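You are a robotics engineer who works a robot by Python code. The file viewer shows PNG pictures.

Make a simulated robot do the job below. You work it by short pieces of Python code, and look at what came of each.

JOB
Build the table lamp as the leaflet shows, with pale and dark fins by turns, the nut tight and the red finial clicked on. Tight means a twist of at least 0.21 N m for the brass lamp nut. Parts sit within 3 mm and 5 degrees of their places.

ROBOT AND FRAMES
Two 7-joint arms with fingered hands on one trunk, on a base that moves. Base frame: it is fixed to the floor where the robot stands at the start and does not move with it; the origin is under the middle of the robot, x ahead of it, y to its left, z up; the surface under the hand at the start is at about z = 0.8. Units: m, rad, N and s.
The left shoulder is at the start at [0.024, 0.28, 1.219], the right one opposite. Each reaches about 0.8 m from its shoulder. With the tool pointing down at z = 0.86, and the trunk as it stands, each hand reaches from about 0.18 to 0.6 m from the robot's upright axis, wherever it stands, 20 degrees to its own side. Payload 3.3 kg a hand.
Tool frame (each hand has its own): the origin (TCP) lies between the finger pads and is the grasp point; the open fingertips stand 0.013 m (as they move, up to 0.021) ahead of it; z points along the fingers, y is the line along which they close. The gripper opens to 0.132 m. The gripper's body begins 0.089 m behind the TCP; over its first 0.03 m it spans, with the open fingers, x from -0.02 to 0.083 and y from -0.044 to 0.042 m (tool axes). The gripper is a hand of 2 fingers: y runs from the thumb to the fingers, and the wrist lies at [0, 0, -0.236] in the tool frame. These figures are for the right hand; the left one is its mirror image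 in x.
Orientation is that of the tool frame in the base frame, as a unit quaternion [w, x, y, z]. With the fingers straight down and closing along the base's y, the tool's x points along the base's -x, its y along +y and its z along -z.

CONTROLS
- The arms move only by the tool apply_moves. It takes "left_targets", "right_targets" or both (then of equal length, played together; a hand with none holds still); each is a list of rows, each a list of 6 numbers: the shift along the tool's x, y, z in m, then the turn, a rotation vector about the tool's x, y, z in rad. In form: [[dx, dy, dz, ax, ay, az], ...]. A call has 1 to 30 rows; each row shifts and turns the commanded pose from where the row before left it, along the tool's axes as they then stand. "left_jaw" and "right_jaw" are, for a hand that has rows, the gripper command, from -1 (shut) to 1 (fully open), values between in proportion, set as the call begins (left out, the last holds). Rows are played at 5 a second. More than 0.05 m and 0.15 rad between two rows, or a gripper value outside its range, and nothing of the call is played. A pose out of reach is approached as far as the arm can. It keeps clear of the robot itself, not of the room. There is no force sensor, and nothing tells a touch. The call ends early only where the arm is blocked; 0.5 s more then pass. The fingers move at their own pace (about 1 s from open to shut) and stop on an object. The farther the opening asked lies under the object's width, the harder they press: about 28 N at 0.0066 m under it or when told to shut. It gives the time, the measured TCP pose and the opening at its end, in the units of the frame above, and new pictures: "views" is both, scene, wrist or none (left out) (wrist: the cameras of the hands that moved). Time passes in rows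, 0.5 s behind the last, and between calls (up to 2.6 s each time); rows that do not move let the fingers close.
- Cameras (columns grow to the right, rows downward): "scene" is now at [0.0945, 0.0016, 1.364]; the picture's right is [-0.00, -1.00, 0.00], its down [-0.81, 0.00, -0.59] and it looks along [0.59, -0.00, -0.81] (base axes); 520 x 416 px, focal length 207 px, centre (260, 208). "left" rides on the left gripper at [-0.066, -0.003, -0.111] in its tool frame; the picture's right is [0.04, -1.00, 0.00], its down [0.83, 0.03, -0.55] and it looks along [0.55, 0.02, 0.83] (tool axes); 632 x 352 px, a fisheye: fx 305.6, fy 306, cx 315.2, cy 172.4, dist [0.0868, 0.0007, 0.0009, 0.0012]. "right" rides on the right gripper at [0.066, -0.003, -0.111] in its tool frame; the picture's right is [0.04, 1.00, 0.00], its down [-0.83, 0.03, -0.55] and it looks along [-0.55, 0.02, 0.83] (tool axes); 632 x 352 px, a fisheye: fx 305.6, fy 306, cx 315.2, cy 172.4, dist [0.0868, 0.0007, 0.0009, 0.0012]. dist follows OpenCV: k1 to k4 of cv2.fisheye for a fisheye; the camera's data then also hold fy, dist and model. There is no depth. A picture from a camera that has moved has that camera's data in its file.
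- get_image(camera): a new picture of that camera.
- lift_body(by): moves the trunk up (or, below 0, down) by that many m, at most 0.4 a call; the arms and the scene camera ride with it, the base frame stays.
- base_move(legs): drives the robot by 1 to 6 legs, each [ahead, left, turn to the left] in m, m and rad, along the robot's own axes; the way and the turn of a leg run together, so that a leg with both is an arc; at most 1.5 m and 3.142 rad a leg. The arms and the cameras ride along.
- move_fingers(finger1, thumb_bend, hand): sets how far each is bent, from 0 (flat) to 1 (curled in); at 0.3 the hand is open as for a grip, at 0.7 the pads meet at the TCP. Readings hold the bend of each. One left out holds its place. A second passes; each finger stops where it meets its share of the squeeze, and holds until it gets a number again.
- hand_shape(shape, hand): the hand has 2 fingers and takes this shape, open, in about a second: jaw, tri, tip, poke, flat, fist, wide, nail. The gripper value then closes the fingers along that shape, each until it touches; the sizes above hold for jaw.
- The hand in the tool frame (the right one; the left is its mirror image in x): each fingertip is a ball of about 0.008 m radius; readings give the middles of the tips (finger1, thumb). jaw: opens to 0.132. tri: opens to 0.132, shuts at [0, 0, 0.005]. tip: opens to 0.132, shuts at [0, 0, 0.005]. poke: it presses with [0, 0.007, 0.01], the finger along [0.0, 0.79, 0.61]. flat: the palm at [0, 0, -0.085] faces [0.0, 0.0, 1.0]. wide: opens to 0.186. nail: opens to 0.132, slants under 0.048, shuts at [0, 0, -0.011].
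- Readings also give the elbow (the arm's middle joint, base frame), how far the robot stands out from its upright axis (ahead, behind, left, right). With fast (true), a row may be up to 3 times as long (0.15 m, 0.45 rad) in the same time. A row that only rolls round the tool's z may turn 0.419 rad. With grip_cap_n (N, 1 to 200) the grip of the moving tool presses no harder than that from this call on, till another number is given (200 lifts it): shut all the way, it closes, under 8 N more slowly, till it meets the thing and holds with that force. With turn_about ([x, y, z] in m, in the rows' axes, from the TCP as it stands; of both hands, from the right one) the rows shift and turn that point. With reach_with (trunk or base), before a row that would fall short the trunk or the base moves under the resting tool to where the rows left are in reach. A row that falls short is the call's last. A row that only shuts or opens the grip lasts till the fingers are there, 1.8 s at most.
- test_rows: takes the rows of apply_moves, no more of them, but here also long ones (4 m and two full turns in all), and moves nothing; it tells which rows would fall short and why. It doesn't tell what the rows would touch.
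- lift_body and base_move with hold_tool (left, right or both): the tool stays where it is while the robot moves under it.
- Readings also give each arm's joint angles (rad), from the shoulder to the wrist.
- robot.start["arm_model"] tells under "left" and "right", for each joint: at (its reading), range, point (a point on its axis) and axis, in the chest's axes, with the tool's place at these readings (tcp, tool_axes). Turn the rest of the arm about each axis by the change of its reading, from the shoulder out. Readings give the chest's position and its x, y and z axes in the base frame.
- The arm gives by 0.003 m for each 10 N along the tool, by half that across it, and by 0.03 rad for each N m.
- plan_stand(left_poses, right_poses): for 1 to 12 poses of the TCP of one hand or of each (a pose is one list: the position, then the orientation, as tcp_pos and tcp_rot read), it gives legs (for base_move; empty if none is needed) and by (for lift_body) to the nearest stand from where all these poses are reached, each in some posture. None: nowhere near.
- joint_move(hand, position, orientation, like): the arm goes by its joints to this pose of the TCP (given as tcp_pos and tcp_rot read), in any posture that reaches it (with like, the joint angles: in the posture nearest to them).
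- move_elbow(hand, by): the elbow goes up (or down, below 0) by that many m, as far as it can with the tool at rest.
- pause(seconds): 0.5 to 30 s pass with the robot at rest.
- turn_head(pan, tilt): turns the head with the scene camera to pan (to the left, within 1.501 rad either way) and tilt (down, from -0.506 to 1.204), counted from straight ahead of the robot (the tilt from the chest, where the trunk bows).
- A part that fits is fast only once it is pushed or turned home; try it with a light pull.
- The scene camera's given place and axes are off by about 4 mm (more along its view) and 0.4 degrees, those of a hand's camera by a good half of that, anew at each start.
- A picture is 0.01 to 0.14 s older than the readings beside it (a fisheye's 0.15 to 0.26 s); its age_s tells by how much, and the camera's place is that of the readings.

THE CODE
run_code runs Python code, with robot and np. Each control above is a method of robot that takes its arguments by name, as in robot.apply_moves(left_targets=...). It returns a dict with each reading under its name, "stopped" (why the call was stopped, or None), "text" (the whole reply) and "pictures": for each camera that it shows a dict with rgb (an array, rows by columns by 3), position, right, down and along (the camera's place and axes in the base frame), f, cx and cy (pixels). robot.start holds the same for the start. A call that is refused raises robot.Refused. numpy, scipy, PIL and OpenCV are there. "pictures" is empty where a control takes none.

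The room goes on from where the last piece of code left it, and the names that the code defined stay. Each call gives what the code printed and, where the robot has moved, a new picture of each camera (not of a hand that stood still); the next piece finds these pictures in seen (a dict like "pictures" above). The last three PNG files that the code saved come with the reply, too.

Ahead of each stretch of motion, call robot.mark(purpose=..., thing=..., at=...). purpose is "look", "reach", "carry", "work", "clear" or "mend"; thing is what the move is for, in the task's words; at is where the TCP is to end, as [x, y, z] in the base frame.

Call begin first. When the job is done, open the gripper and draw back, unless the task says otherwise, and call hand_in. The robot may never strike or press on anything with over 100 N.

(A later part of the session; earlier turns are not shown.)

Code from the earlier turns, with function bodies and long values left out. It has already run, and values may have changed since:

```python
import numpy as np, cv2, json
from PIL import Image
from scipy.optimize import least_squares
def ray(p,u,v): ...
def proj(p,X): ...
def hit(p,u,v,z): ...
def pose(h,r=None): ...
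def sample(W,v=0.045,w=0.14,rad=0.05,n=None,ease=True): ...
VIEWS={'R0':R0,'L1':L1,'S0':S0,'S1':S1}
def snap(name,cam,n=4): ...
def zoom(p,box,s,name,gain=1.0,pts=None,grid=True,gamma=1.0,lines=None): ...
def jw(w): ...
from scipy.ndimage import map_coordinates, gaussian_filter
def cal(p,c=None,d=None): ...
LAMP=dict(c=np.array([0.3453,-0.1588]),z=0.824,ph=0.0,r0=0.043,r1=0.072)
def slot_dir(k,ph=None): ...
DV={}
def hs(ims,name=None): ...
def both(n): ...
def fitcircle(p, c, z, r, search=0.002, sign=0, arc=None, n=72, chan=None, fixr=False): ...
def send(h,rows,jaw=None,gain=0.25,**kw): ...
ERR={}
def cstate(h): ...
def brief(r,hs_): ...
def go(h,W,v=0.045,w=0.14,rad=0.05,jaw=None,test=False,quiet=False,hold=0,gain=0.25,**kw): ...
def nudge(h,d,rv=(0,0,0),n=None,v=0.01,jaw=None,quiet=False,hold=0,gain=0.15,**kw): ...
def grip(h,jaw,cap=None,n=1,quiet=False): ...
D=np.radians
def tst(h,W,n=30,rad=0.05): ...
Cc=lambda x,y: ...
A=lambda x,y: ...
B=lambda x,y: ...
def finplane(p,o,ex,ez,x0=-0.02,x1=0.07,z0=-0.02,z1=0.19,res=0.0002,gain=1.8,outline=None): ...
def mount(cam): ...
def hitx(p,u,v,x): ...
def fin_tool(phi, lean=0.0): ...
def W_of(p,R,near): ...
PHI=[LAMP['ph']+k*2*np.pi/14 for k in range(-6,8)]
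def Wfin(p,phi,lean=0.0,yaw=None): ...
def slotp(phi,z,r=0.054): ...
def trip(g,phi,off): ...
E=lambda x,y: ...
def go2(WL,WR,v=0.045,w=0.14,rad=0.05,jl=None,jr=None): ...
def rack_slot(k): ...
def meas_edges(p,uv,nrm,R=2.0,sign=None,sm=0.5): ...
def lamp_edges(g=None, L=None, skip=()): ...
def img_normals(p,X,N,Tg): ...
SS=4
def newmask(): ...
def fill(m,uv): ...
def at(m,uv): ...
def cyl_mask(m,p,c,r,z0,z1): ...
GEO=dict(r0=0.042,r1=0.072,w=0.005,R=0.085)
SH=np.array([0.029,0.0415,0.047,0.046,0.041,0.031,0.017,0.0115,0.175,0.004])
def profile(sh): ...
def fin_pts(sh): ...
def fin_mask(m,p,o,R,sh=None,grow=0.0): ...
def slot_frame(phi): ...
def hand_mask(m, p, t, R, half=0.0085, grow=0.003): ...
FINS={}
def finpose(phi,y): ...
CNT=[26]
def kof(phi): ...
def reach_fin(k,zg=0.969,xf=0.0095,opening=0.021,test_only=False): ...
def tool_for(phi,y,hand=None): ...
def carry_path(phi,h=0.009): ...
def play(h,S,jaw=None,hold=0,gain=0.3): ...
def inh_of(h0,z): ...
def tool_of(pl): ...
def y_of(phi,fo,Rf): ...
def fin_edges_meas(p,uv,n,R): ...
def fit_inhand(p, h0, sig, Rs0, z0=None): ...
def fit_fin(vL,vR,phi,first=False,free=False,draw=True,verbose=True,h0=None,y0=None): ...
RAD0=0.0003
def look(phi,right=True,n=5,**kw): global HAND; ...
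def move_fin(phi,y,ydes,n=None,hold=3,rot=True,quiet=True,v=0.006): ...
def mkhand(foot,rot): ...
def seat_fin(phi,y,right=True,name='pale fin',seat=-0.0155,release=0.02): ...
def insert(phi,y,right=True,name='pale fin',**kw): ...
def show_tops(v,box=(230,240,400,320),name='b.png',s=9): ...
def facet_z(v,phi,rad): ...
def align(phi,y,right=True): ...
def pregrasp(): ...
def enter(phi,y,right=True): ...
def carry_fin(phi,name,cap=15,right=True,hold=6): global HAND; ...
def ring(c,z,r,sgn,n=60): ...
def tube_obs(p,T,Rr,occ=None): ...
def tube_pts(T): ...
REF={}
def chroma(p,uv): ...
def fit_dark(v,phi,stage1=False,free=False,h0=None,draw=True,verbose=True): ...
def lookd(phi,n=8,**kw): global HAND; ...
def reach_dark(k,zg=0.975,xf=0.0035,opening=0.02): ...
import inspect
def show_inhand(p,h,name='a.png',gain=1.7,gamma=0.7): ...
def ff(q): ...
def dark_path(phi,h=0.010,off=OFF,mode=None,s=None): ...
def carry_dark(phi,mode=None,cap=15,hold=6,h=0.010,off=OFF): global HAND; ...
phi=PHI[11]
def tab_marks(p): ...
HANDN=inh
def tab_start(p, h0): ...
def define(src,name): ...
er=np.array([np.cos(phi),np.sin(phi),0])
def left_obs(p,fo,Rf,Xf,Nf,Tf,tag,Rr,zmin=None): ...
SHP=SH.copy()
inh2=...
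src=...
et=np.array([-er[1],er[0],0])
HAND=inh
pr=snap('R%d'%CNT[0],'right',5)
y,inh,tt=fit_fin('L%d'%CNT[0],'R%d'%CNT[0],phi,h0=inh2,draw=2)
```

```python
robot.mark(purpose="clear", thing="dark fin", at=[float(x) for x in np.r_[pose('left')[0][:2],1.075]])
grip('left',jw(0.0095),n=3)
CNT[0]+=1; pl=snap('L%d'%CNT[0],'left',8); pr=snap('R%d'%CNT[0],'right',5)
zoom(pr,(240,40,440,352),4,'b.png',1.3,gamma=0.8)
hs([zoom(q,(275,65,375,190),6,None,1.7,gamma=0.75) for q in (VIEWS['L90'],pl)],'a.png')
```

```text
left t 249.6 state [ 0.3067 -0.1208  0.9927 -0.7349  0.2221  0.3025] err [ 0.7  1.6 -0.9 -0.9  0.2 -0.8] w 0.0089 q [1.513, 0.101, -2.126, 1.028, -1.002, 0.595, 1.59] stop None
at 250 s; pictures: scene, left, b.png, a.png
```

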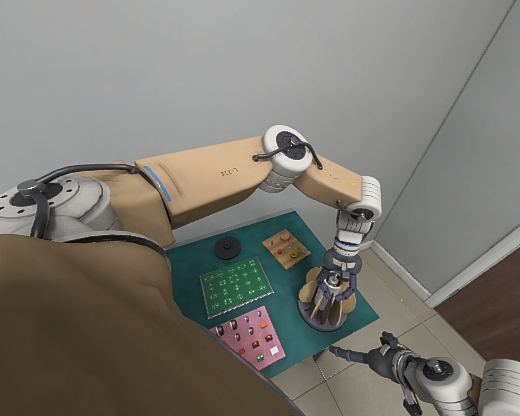

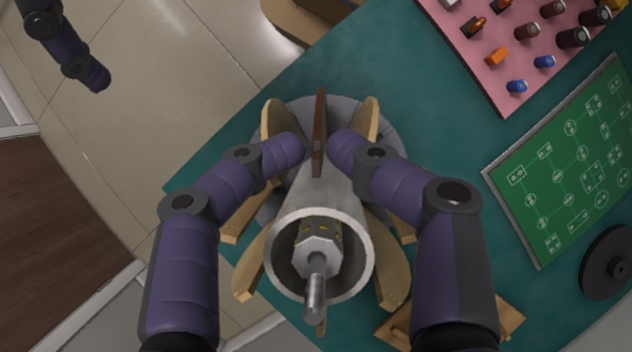

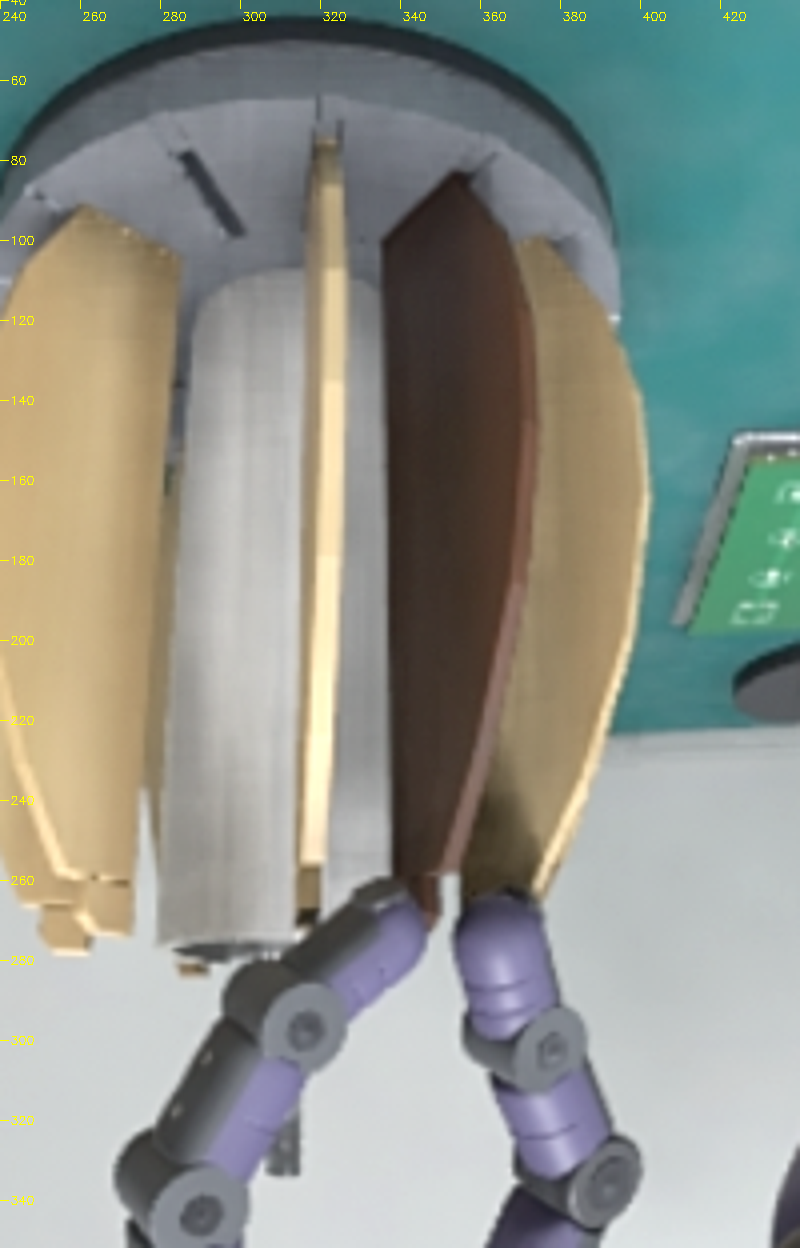

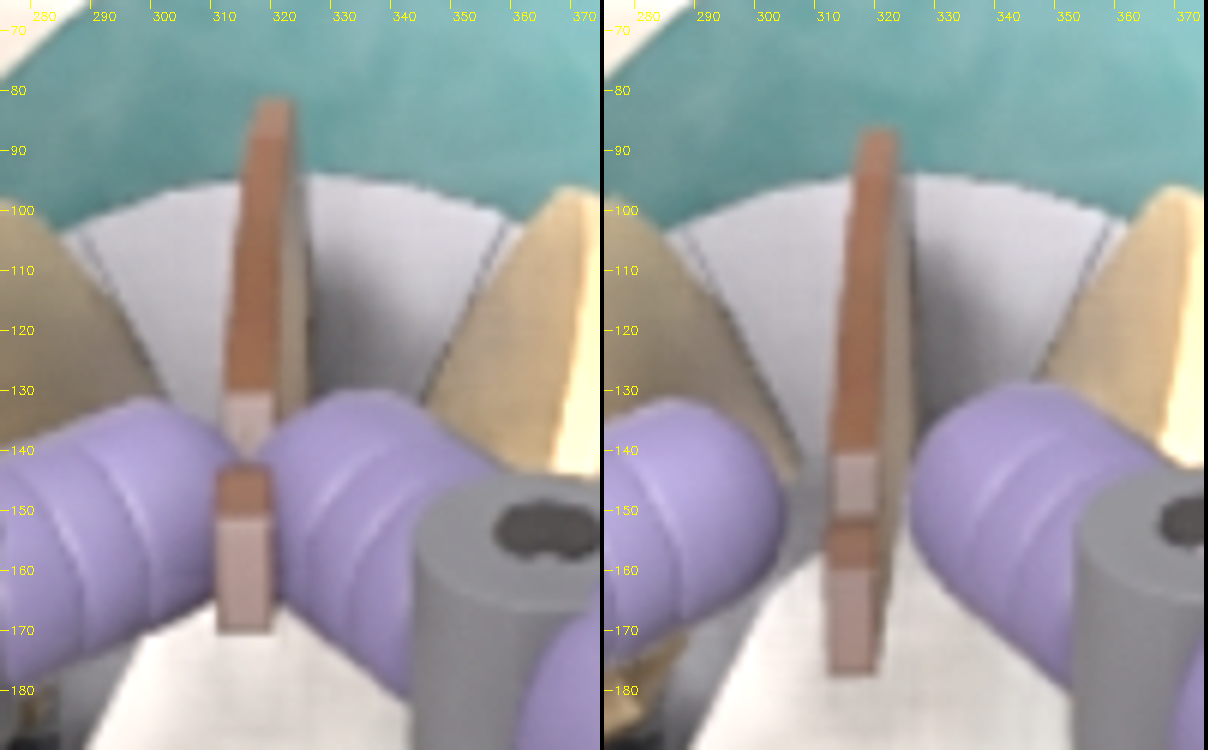

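```python
FINS[kof(phi)]=np.array([0.0005,0,-0.0145,0,-0.01,0])
src=inspect.getsource(fit_dark).replace("np.array([0.0004,0.001,0.0005,0.008,0.008,0.006])","np.array([0.0003,0.001,0.00005,0.008,0.006,0.002])").replace("np.array([0.002,0.001,0.0005,0.03,0.02,0.02]) if stage1","np.array([0.002,0.001,0.00005,0.03,0.02,0.004]) if stage1"); define(src,'fit_dark')
hA=fit_fin('L82','R82',phi,h0=HANDN,draw=0,verbose=False)[1]; hB=fit_fin('L88','R88',phi,h0=inh2,draw=0,verbose=False)[1]
for v,h0 in (('82',hA),('83',hA),('84',hA),('87',hB),('88',hB),('89',hB),('90',hB)):
    a=fit_dark('L'+v,phi,h0=h0,stage1=(v=='82'),verbose=False,draw=(v=='89')); b=fit_fin('L'+v,'R'+v,phi,h0=h0,draw=0,verbose=False)
    print(v,np.round(a[0][:3]*1e3,2),np.round(np.degrees(a[0][3:]),2),'|',np.round(b[0][:3]*1e3,2),np.round(np.degrees(b[0][3:]),2),'| diff',np.round((a[0]-b[0])[:3]*1e3,2), np.round(DV['L'+v]*1e3,1))
```

```text
82 [-2.67  4.59  8.7 ] [0.12 0.31 0.25] | [-2.72  4.26  8.11] [0.09 0.1  0.15] | diff [0.05 0.33 0.58] [-1.  -0.2  0.4  2.5 -0.2 -1.5]
83 [0.63 0.23 3.93] [-0.02  0.34  0.25] | [0.54 0.73 3.55] [0.03 0.42 0.14] | diff [ 0.08 -0.5   0.38] [-0.3 -0.1  0.6  0.   3.1 -4. ]
84 [ 0.91 -0.02 -3.9 ] [0.4  0.04 0.21] | [ 0.79  0.8  -4.39] [ 0.55 -0.03  0.19] | diff [ 0.12 -0.82  0.49] [ 0.3 -0.7  0.5  1.3  3.4 -9.1]
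87 [-0.25  0.19  4.77] [-0.02  1.04 -0.51] | [-0.33 -0.09  3.49] [-0.13  1.02 -0.49] | diff [0.08 0.28 1.28] [-0.5 -0.7  0.6  2.7  0.4 -3.8]
88 [-0.64  0.88  0.4 ] [-0.61  1.1  -0.64] | [-0.66  0.84  0.01] [-0.5   0.86 -0.6 ] | diff [0.02 0.05 0.39] [-0.2  0.   1.3  4.7 -1.  -4.2]
89 [0.15 0.19 2.48] [ 0.1   1.19 -0.57] | [ 0.06 -0.27  0.68] [ 0.1   0.87 -0.7 ] | diff [0.08 0.46 1.8 ] [-0.2 -0.5  2.9  8.5 -1.3 -0.7]
90 [ 0.55  0.4  -3.36] [ 0.32  1.05 -0.57] | [ 0.39  0.66 -4.58] [ 0.45  0.95 -0.37] | diff [ 0.16 -0.26  1.22] [-0.1 -0.4  0.9  2.1  0.3 -4.6]
at 250 s; pictures: a.png
```

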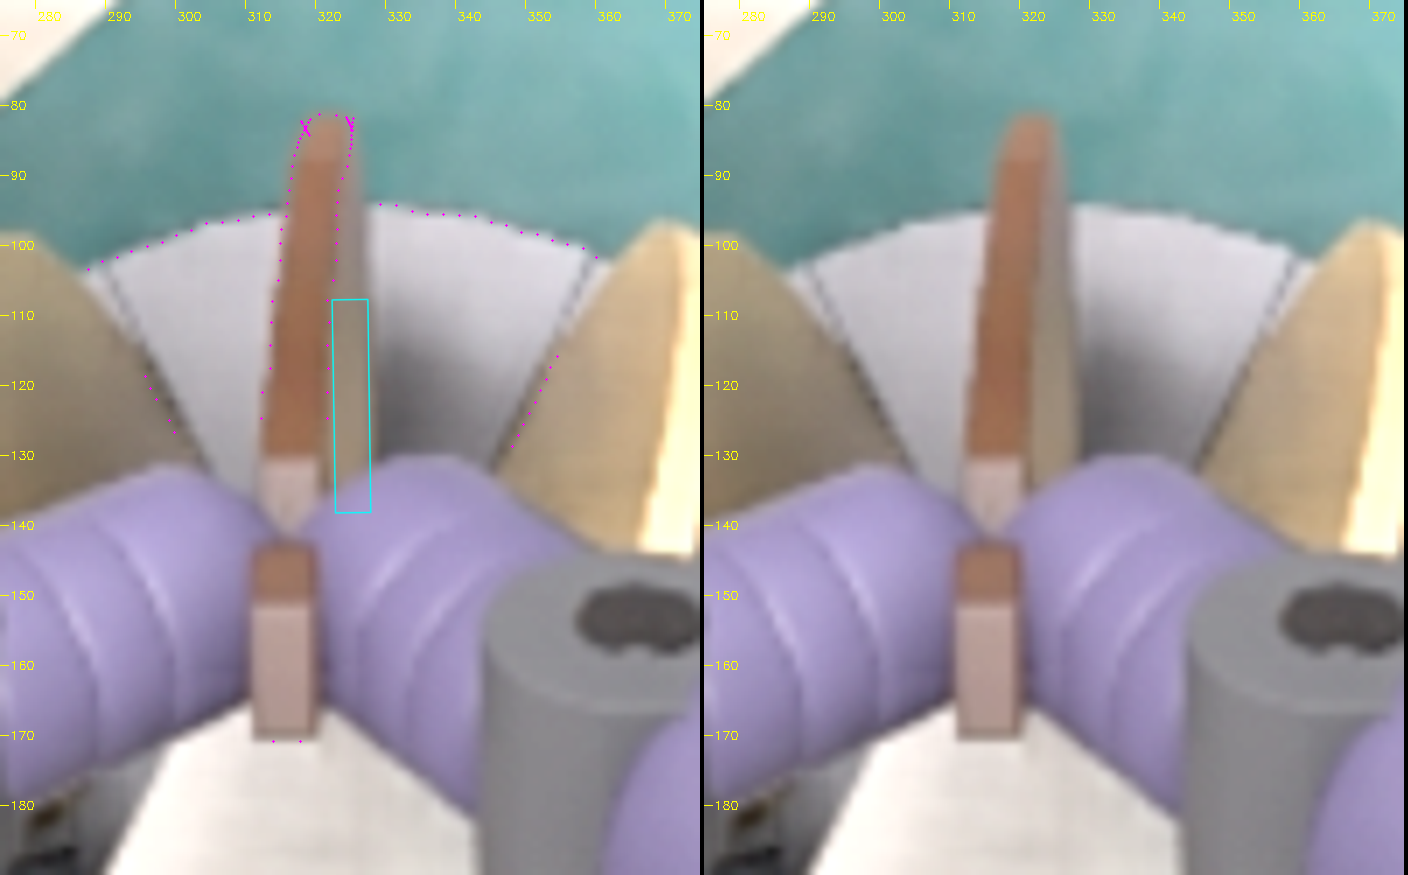

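```python
left_obs_clean=left_obs
def left_obs_full(p,fo,Rf,Xf,Nf,Tf,tag,Rr,zmin=None):
    own=newmask(); fin_mask(own,p,fo,Rf); Xw=fo+Xf@Rf.T
    uv,n=img_normals(p,Xw,Nf@Rf.T,Tf@Rf.T); ins,outs=at(own,uv-n*0.8),at(own,uv+n*0.8); n=np.where((outs&~ins)[:,None],-n,n)
    sil=at(own,uv-n*0.8)&~at(own,uv+n*0.45)&~at(own,uv+n*1.5)
    face=np.isin(tag[:,0],(4,5,6,7))&(uv[:,1]<127); cross=np.isin(tag[:,0],(103,104,105))&sil; foot=np.isin(tag[:,0],(0,1,2))&sil&(n[:,0]>0.7)&(uv[:,1]<127)
    vis=((uv[:,1]<127)&sil&np.isin(tag[:,0],(3,4,5,6,7))&(n[:,0]<0.3))|face|cross|(tag[:,0]==112)
    d,s,ca,cb=fin_edges_meas(p,uv,n,Rr); ok=(vis&(s>1.2)&(ca>cb+0.03))|(foot&(s>1.5))
    w=np.clip(s/5,0.3,1); idx=np.where(ok)[0]
    if len(idx): w[idx]/=np.sqrt((np.linalg.norm(uv[idx,None]-uv[None,idx],axis=-1)<1.0).sum(1))
    w[cross|(tag[:,0]==112)]=1.5
    return ok,uv[ok]+n[ok]*d[ok,None],n[ok],w[ok]
def ridge(p,uv,n,R):
    f=p['_f']; s=np.arange(-R-1,R+1.001,0.1); tg=np.c_[-n[:,1],n[:,0]]; I=0
    for o in (-1,0,1):
        q=uv[:,None]+n[:,None]*s[None,:,None]+tg[:,None]*o; I=I+sum(map_coordinates(c,[q[...,1]-0.5,q[...,0]-0.5],order=3,prefilter=False,mode='nearest') for c in f)/9
    g=gaussian_filter(I,(0,7),order=(0,2),mode='nearest')/0.01; k=np.argmax(g[:,10:-10],1)+10; i=np.arange(len(uv)); return s[k],np.where((k>10)&(k<len(s)-11),g[i,k],0)
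def neighbour_pts(k0):
    Xf,Nf,Tf,tag=fin_pts(SHP); m=np.isin(tag[:,0],(3,4,5,6,7)); X=[];N=[];T=[]
    for k in (k0-1,k0+1):
        o,Rf=finpose(LAMP['ph']+k*2*np.pi/14,np.array([0.0007,0,-0.0144,0,D(-0.8),0])); X.append(o+Xf[m]@Rf.T); N.append(Nf[m]@Rf.T); T.append(Tf[m]@Rf.T)
    return np.vstack(X),np.vstack(N),np.vstack(T)
SG1=np.array([0.002,0.0005,0.00005,0.03,0.02,0.004]); SG2=np.array([0.0005,0.00005,0.00005,0.01,0.01,0.0002])
def fit_d(v,phi,stage1=False,h0=None,draw=True,verbose=True):
    global left_obs
    P_=VIEWS[v]; o,Rs=slot_frame(phi); k0=kof(phi); C3=np.r_[LAMP['c'],LAMP['z']]
    if stage1:
        h0=h0 or HANDN; r0_=tab_start(P_,h0); left_obs=left_obs_clean
        z=max((fit_inhand(P_,h0,SG1,(2.5,2,1.5,1.2),[r0_,0,0,b,pp,0]) for pp in (-0.02,0,0.02) for b in (-0.015,0,0.015)),key=lambda r:r[1])[0]
        zc=z; left_obs=left_obs_full; z=fit_inhand(P_,h0,SG1,(1.3,1.2),z)[0]; left_obs=left_obs_clean
        if verbose: print('   foot by its own outline minus by the curved edge (mm)',round(float((inh_of(h0,z)[0]-inh_of(h0,zc)[0])[1])*1e3,2))
        inh=inh_of(h0,z); REF.update(H=inh,z1=fit_inhand(P_,inh,SG2,(1.5,1.2))[0])
    else: inh=inh_of(REF['H'],max((fit_inhand(P_,REF['H'],SG2,(2,1.5,1.2),[0,0,0,b,0,0]) for b in (-0.012,0,0.012)),key=lambda r:r[1])[0]-REF['z1'])
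    T0=np.r_[LAMP['c']+[0.0005,-0.00055]+(Rs@[-0.0015,0.0003,0])[:2],0.9835,0.0245,0.0285] if stage1 else REF['T']
    XL,NL,TL=lamp_edges(); m=(TL==k0)&stage1; an=np.arange(-30,30,1.5); Nr=np.array([slot_dir(0,phi+D(a)) for a in an])
    XL=np.vstack([XL[m],C3+Nr*GEO['R']]); NL=np.vstack([NL[m],-Nr]); TL=np.r_[TL[m],np.full(len(an),-1)]
    XJ=[];NJ=[]
    for sg in (1,-1):
        d=slot_dir(k0+sg); t=np.array([-d[1],d[0],0])*sg
        for r in np.linspace(0.045,0.071,18): XJ.append(C3+d*r-t*0.0024); NJ.append(t)
    XJ=np.array(XJ); NJ=np.array(NJ); useJ=np.ones(len(XJ),bool); XN,NN,TN=neighbour_pts(k0); useN=np.zeros(len(XN),bool); sgN=np.ones(len(XN))
    if not stage1: XJ,useJ,XN,useN,sgN=[REF[k] for k in ('XJ','useJ','XN','useN','sgN')]
    x=np.zeros(9); tb=lambda x:np.r_[T0[:3]+x[6:],T0[3:]]
    for it,Rr in enumerate((5,3,2.5,1.5,1.2)):
        p=cal(P_,None,x[:6]); t,Rt=tool_of(p); fo,Rf=t+Rt@inh[0],Rt@inh[1]
        own=newmask(); fin_mask(own,p,fo,Rf); hm=newmask(); hand_mask(hm,p,t,Rt,grow=0.0005)
        occ=cv2.dilate(own,np.ones((2*SS+1,2*SS+1),np.uint8))|hm
        uv,n=img_normals(p,XL,NL,np.cross(NL,[0,0,1])); d,s=meas_edges(p,uv,n,min(Rr,2.5),sign=1); q=uv+n*d[:,None]
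        ok=(s>1.5)&~at(occ,uv)&~at(occ,q)&((TL!=-1)|((chroma(p,q+2*n)<0.04)&(chroma(p,q-2*n)<0.04)))&(it>=1); ML=(XL[ok],q[ok],n[ok],np.clip(s[ok]/4,0.4,1))
        uv,n=img_normals(p,XJ,NJ,np.cross(NJ,[0,0,1])); d,s=ridge(p,uv,n,1.6); qJ=uv+n*d[:,None]; okJ=(s>2.5)&~at(occ,uv)&useJ&(it>=2); MJ=(XJ[okJ],qJ[okJ],n[okJ])
        uvN,nN=img_normals(p,XN,NN,TN); d,s=meas_edges(p,uvN,nN,min(Rr,2.5),sign=sgN); okN=useN&(s>4)&~at(occ,uvN)&(it>=1); MN=(XN[okN],(uvN+nN*d[:,None])[okN],nN[okN])
        MT_=tube_obs(p,tb(x),Rr,hm|own)
        def f(x,det=False):
            p=cal(P_,None,x[:6]); e=lambda X,M:np.sum((proj(p,X)-M[1])*M[2],1) if len(X) else np.zeros(0)
            parts=[e(ML[0],ML)*ML[3],e(MJ[0],MJ)*(0.5 if stage1 else 1),e(tube_pts(tb(x))[MT_[0]],MT_)*0.6,e(MN[0],MN)*0.7]
            return parts if det else np.concatenate([x[:3]/0.0012,x[3:6]/0.004,x[6:]/(np.array([0.0007,0.0007,0.0004]) if stage1 else 0.00005)]+[q/0.3 for q in parts])
        x=least_squares(f,x,x_scale=1e-3,loss='soft_l1' if Rr>2 else 'cauchy',f_scale=1.5).x
    DV[v]=x[:6]; p=cal(P_,None,x[:6]); t,Rt=tool_of(p); y=y_of(phi,t+Rt@inh[0],Rt@inh[1])
    if stage1:
        XJ2=np.array([hit(p,*q,LAMP['z']) for q in qJ]); off=np.sum((XJ2-XJ)*NJ,1)
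        uvN,nN=img_normals(p,XN,NN,TN); da,sa=meas_edges(p,uvN,nN,3.0,sign=1); db,sb=meas_edges(p,uvN,nN,3.0,sign=-1); sgN=np.where(sa>sb,1,-1); d=np.where(sa>sb,da,db); qN=uvN+nN*d[:,None]
        useN=(np.maximum(sa,sb)>10)&(np.minimum(sa,sb)<0.5*np.maximum(sa,sb))&~at(occ,qN)&~at(occ,qN+[0,6])
        XN2=np.array([p['position']+ray(p,*q)/np.linalg.norm(ray(p,*q))*np.linalg.norm(X-p['position']) for q,X in zip(qN,XN)]); MN=(XN2[useN],qN[useN],nN[useN])
        REF.update(T=tb(x),XJ=XJ2,useJ=okJ,XN=XN2,useN=useN,sgN=sgN)
        if verbose: print('   junction offsets',[round(float(np.median(off[i:i+18][okJ[i:i+18]]))*1e3,2) if okJ[i:i+18].any() else None for i in (0,18)],'tube',np.round(x[6:]*1e3,2),'slot pts',int((TL[ok]!=-1).sum()),'neighbour pts',int(useN.sum()))
    if verbose: print(v,'foot rad,tan,up',np.round(y[:3]*1e3,2),'lean,pitch,yaw',np.round(np.degrees(y[3:]),2),'|',[(len(q),round(float(np.median(np.abs(q))),2) if len(q) else 0) for q in (f(x,True) if not stage1 else [])],'| hand',np.round((inh[0]+inh[1]@[0.014,0,0])*1e3,1))
    if draw:
        sl=proj(p,o+np.array([[0,.0025,0],[.03,.0025,0],[.03,-.0025,0],[0,-.0025,0],[0,.0025,0]])@Rs.T); fo,Rf=t+Rt@inh[0],Rt@inh[1]; Pf=profile(SH); Pf=np.vstack([Pf,Pf[:1]])
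        U=[proj(p,fo+np.c_[Pf[:,0],np.full(len(Pf),sg*SH[9]/2),Pf[:,1]]@Rf.T) for sg in (1,-1)]
        hs([zoom(p,(262,60,388,185),6,None,1.7,gamma=0.75,pts=np.vstack([ML[1],MJ[1],MN[1]]),lines=[sl]+U),zoom(p,(285,60,360,185),6,None,1.7,gamma=0.75)],'a.png')
    return y,inh
HANDN=hA
for v in ('82','83','84'):
    a=fit_d('L'+v,phi,stage1=(v=='82'))
    if v=='82': Image.open('a.png').save('b.png')
```

```text
foot by its own outline minus by the curved edge (mm) -0.67
   junction offsets [0.4, -0.2] tube [ 0.44  0.1  -0.28] slot pts 14 neighbour pts 104
L82 foot rad,tan,up [-2.6   3.65  8.63] lean,pitch,yaw [-0.17  0.3   0.12] | [] | hand [ 45.8  -8.6 163.8]
Traceback (most recent call last):
  File "code120", line 75, in <module>
    a=fit_d('L'+v,phi,stage1=(v=='82'))
  File "code120", line 52, in fit_d
    uvN,nN=img_normals(p,XN,NN,TN); d,s=meas_edges(p,uvN,nN,min(Rr,2.5),sign=sgN); okN=useN&(s>4)&~at(occ,uvN)&(it>=1); MN=(XN[okN],(uvN+nN*d[:,None])[okN],nN[okN])
           ~~~~~~~~~~~^^^^^^^^^^^^
  File "code62", line 33, in img_normals
    uv=proj(p,X); tg=proj(p,X+Tg*1e-4)-uv; tg/=np.linalg.norm(tg,axis=1)[:,None]+1e-12; n=np.c_[-tg[:,1],tg[:,0]]
                            ~^~~~~~~~
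ValueError: operands could not be broadcast together with shapes (160,2,3) (160,3)
at 250 s; pictures: a.png, b.png
```

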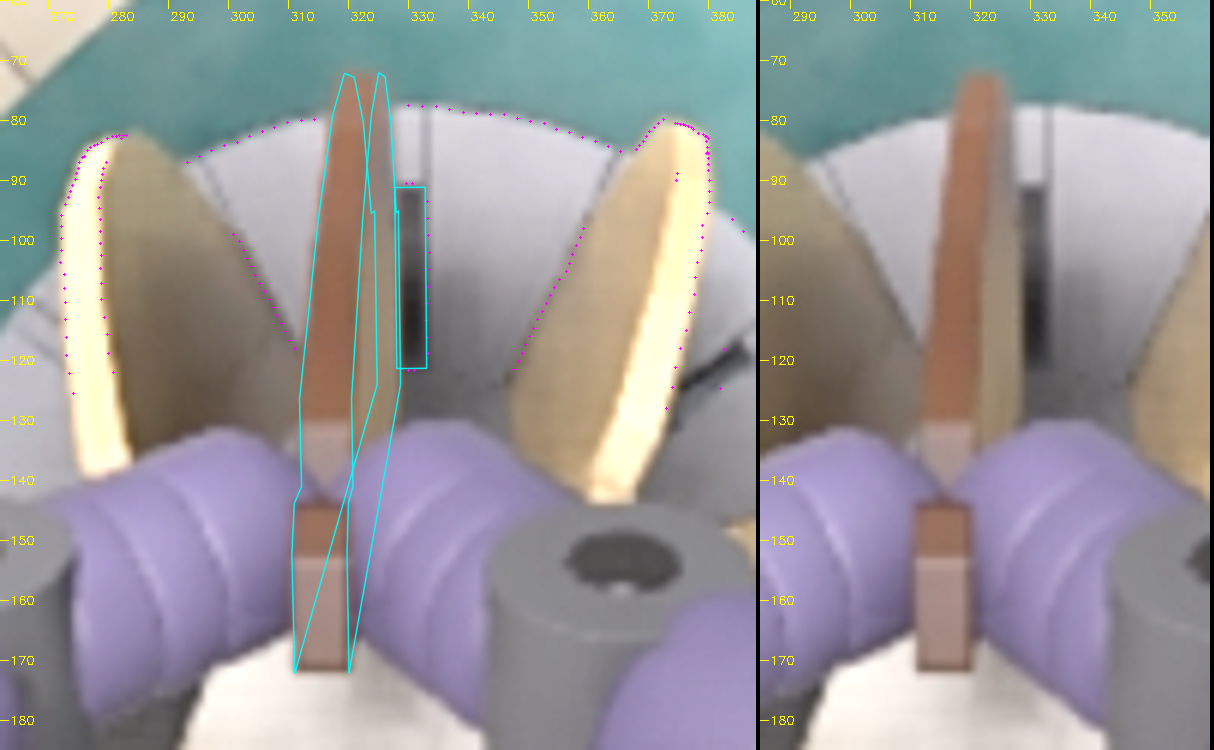

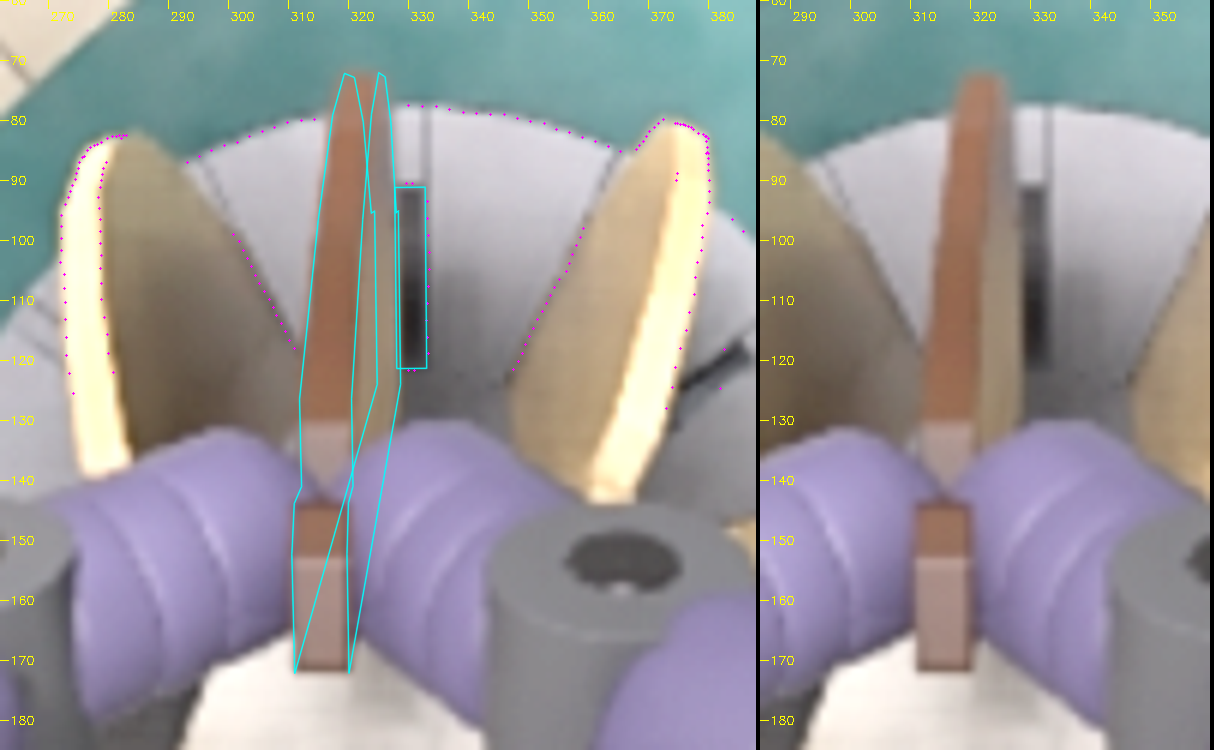

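```python
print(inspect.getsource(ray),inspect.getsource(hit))
src=inspect.getsource(fit_d).replace("XN2=np.array([p['position']+ray(p,*q)/np.linalg.norm(ray(p,*q))*np.linalg.norm(X-p['position']) for q,X in zip(qN,XN)])","XN2=np.array([hit(p,*q,X[2]) for q,X in zip(qN,XN)])"); define(src,'fit_d')
for v in ('82','83','84'):
    a=fit_d('L'+v,phi,stage1=(v=='82'))
    if v=='83': Image.open('a.png').save('b.png')
REF.update(H=hB,z1=fit_inhand(VIEWS['L87'],hB,SG2,(1.5,1.2))[0]*0)
for v in ('87','88','89','90'): a=fit_d('L'+v,phi)
```

```text
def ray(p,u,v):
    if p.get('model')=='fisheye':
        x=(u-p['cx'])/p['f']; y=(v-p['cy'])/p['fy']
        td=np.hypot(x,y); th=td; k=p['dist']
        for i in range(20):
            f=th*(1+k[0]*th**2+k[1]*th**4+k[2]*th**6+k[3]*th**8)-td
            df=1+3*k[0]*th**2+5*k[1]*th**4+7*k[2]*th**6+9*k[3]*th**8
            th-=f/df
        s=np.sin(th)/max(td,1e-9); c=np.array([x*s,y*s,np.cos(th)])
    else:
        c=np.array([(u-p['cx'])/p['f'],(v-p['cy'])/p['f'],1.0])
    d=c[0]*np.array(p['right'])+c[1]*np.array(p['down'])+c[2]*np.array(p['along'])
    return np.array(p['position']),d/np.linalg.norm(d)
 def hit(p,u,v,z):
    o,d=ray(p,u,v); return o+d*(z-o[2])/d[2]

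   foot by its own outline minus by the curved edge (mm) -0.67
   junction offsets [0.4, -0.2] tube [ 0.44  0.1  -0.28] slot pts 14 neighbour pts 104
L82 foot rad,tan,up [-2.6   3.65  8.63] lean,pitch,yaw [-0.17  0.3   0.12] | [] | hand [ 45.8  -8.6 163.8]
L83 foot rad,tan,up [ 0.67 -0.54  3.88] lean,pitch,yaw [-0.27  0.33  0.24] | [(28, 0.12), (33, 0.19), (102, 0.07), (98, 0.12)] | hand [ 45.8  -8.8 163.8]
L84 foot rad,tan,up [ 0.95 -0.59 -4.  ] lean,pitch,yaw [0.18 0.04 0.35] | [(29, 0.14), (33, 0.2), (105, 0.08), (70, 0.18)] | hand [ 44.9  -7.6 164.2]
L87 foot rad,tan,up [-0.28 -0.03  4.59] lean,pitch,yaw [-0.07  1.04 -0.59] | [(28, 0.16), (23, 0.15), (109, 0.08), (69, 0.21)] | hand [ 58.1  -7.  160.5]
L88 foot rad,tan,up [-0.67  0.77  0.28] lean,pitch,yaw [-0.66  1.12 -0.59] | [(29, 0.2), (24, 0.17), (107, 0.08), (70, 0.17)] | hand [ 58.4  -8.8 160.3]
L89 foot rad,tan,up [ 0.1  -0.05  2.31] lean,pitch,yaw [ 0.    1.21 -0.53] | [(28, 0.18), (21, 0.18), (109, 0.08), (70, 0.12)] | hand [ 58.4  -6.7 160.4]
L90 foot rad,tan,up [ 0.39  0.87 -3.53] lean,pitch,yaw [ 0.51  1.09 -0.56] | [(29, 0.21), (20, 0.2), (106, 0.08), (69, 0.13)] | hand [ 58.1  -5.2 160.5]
at 250 s; pictures: b.png, a.png
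```

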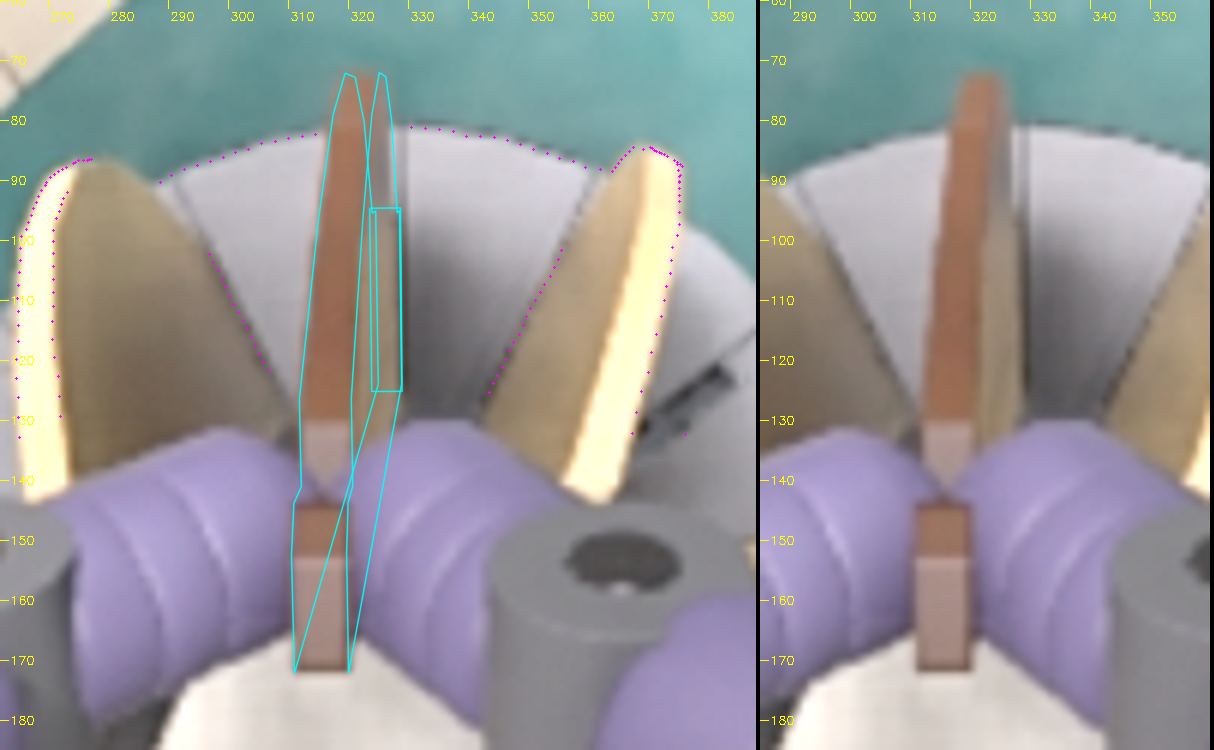

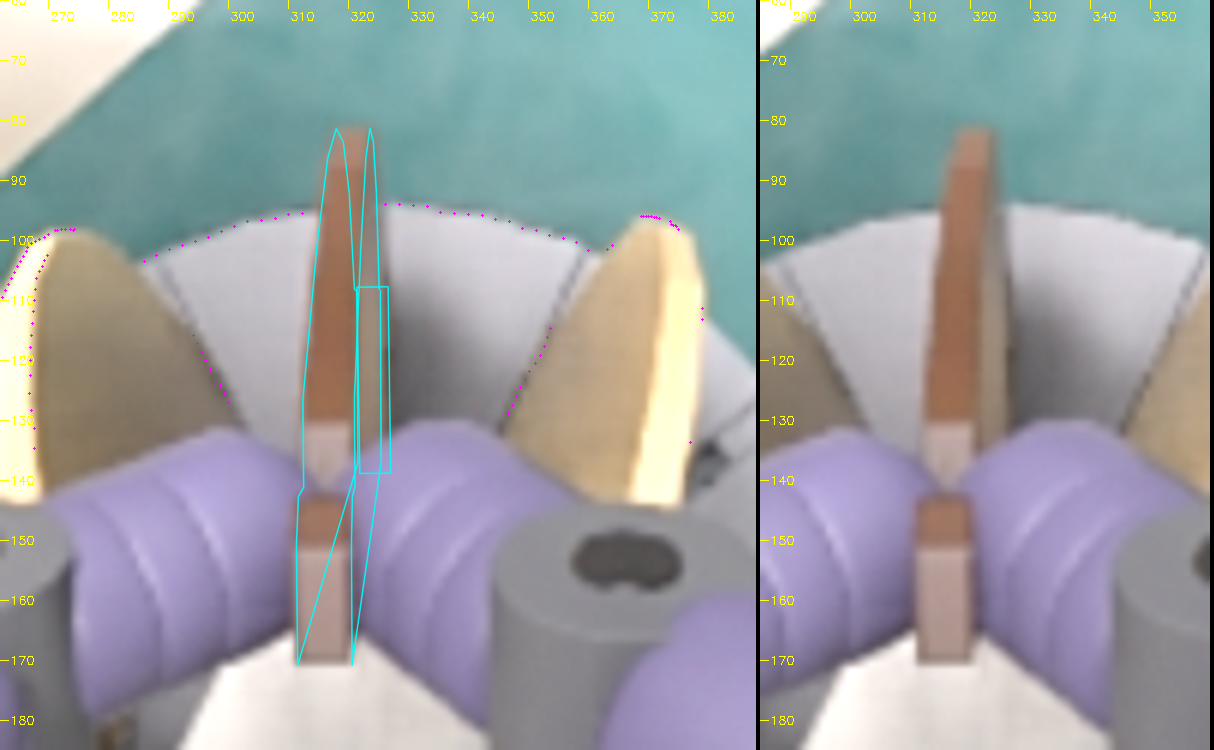

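```python
src=inspect.getsource(fit_d).replace("        inh=inh_of(h0,z); REF.update(","        dy_=abs(float((inh_of(h0,z)[0]-inh_of(h0,zc)[0])[1])); z=(z+zc)/2 if dy_<0.0005 else zc\n        inh=inh_of(h0,z); REF.update("); define(src,'fit_d')
def lookd(phi,n=8,**kw):
    global HAND
    CNT[0]+=1; v='L%d'%CNT[0]; snap(v,'left',n); y,inh=fit_d(v,phi,**kw); HAND=inh; return y
H1=hA
def set_pinch(x=None,zread=None):
    global HANDN
    tip=H1[1].T@(np.array([0,0,0.005])-H1[0]); t=tip.copy()
    if x is not None: t[0]=x
    if zread is not None: t[2]=tip[2]+zread-0.9771
    HANDN=(H1[0]-H1[1]@(t-tip),H1[1]); return t
def pregrasp():
    global HANDN
    p=VIEWS['L%d'%CNT[0]]; set_pinch(0.0065,pose('left')[0][2]); r0_=tab_start(p,HANDN)
    z,sc=max((fit_inhand(p,HANDN,np.array([0.001,0.004,0.00005,0.05,0.012,0.01]),(4,2.5,1.5,1.2),[r0_,a,0,b,-0.01,0]) for a in (-0.003,0,0.003,0.006) for b in (0.0,0.03,0.07)),key=lambda r:r[1])
    h=inh_of(HANDN,z); tip=h[1].T@(np.array([0,0,0.005])-h[0]); show_inhand(p,h,'b.png')
    print('tip centre in the fin frame (mm)',np.round(tip*1e3,1),'rot',np.round(np.degrees(z[3:]),1),'score',round(sc,1)); set_pinch(tip[0],pose('left')[0][2]); return tip
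ok=reach_dark('d2',zg=0.9785,xf=0.002)
tip=pregrasp(); pr=snap('Rx','right',8); zoom(pr,(220,40,420,300),4,'a.png',1.3,gamma=0.8)
```

```text
25 rows every row is in reach
left t 250.9 state [ 0.3329 -0.1221  1.0747 -0.8373  0.2337  0.268 ] err [ 2.4 -2.9 -0.   0.6  3.8  1.3] w 0.0088 q [1.724, 0.183, -2.121, 1.206, -1.096, 0.67, 1.534] stop None
left t 257.0 state [ 0.7784  0.3918  0.9793 -3.2002 -0.0147 -0.2967] err [ 0.8  0.3  0.8  2.8  2.8 -0.3] w 0.0206 q [1.681, 2.265, -2.155, 1.639, -0.824, -0.271, -2.578] stop None
tip centre in the fin frame (mm) [  7.2  -4.2 167.8] rot [-0.2 -2.4 -0.1] score 37.5
at 257 s; pictures: scene, left, b.png, a.png
```

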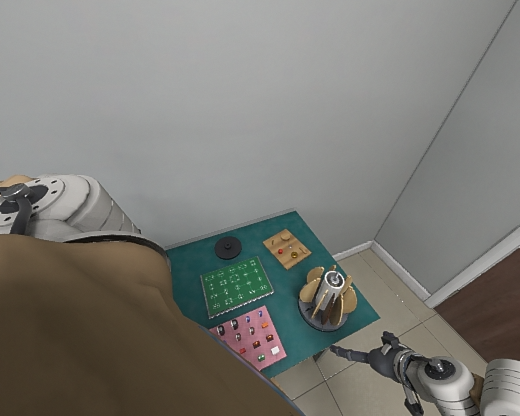

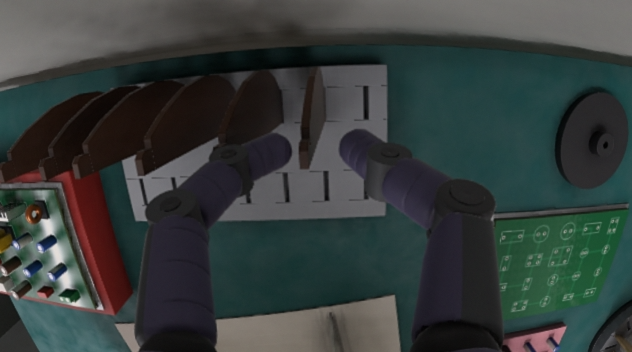

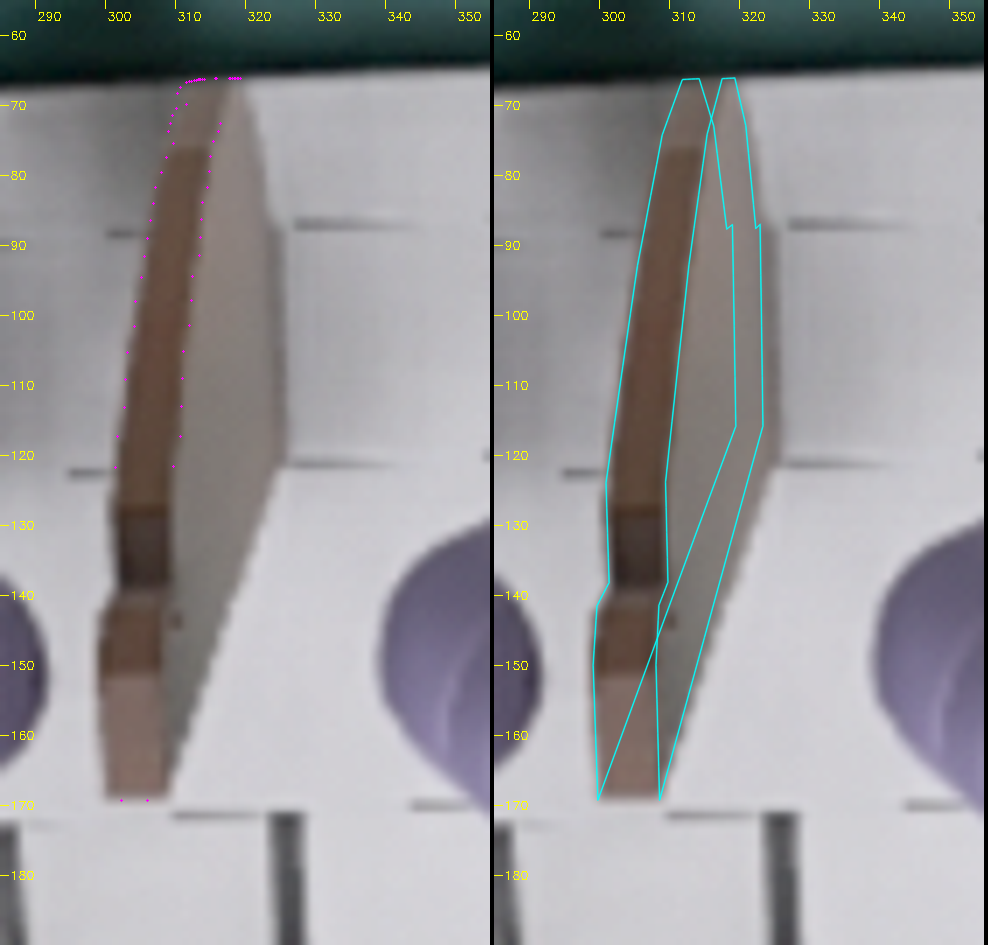

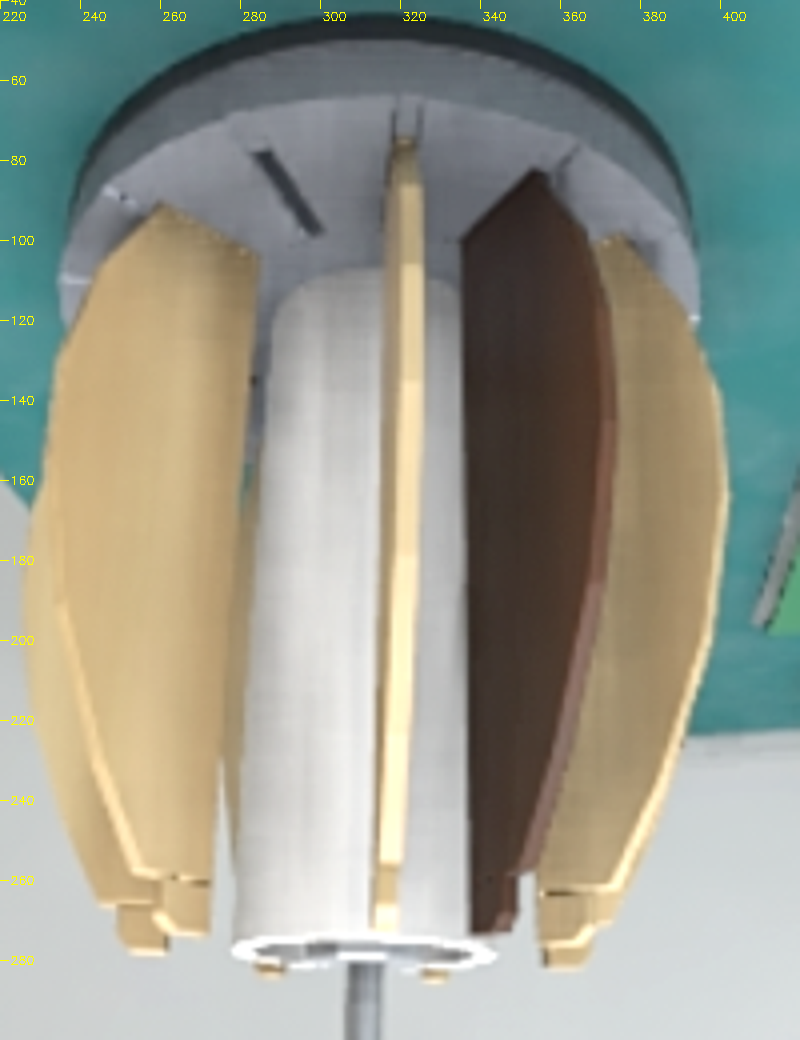

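```python
def carry_dark(phi,mode=None,cap=15,hold=6,h=0.008,off=0.0065):
    global HAND
    HAND=HANDN; W,rad,e0=dark_path(phi,h,0.0,mode); e=tool_for(phi,[0,off,h,0,0,0],HANDN); e0=tool_for(phi,[0,0,h,0,0,0],HANDN)
    if not go('left',W+[e,e-[0,0,0.014,0,0,0]],rad=rad+[0.001],test=True): return None
    grip('left',-1,cap,quiet=True)
    robot.mark(purpose="carry", thing="dark fin", at=[float(x) for x in tool_for(phi,[0,0,-0.004,0,0,0])[:3]])
    dz=np.array([0,0,1.0,0,0,0]); W[-1][3:]=e[3:]; z_=W[-1][2]; W[-1][:2]=e0[:2]
    S=sample([cstate('left')]+W+[e0+dz*0.028],rad=rad) if z_>1.1 else sample([cstate('left')]+W,rad=rad[:-1])
    S=np.vstack([S,(e+e0)/2+dz*0.016,e+dz*0.007,e])
    return play('left',S,hold=hold)
set_pinch(0.0066,pose('left')[0][2])
phi=PHI[13]
ok=carry_dark(phi,'top')
if ok:
    y=lookd(phi,stage1=True); Image.open('a.png').save('b.png'); pr=snap('R%d'%CNT[0],'right',5)
    y2,inh,tt=fit_fin('L%d'%CNT[0],'R%d'%CNT[0],phi,h0=HAND,draw=2,y0=1); print('tip centre in the fin frame',inh[1].T@(np.array([0,0,0.005])-inh[0]))
```

```text
35 rows every row is in reach
left t 268.7 state [ 0.2976 -0.171   1.0047  0.1663 -0.0941  0.3065] err [-1.2  1.2 -0.9  1.1  1.9 -2.4] w 0.0017 q [1.492, 0.272, -1.92, 1.304, -0.909, 0.168, 2.543] stop None
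   foot by its own outline minus by the curved edge (mm) 0.4
   junction offsets [-0.19, 0.09] tube [ 0.49 -0.19 -0.1 ] slot pts 24 neighbour pts 97
L93 foot rad,tan,up [-0.47 14.65  7.11] lean,pitch,yaw [ 3.7   1.3  -0.19] | [] | hand [ 47.4   2.2 165.7]
L93 foot rad,tan,up [-4.67 16.88 11.01] lean,pitch,yaw [ 4.36  3.95 -1.97] | [(15, 0.14), (53, 0.32), (52, 0.15), (47, 0.25)] | hand [ 50.1   5.2 160.6] [ 2.4  5.  -3. ]
tip centre in the fin frame [0.0018 0.0015 0.1631]
at 269 s; pictures: scene, left, b.png, a.png
```

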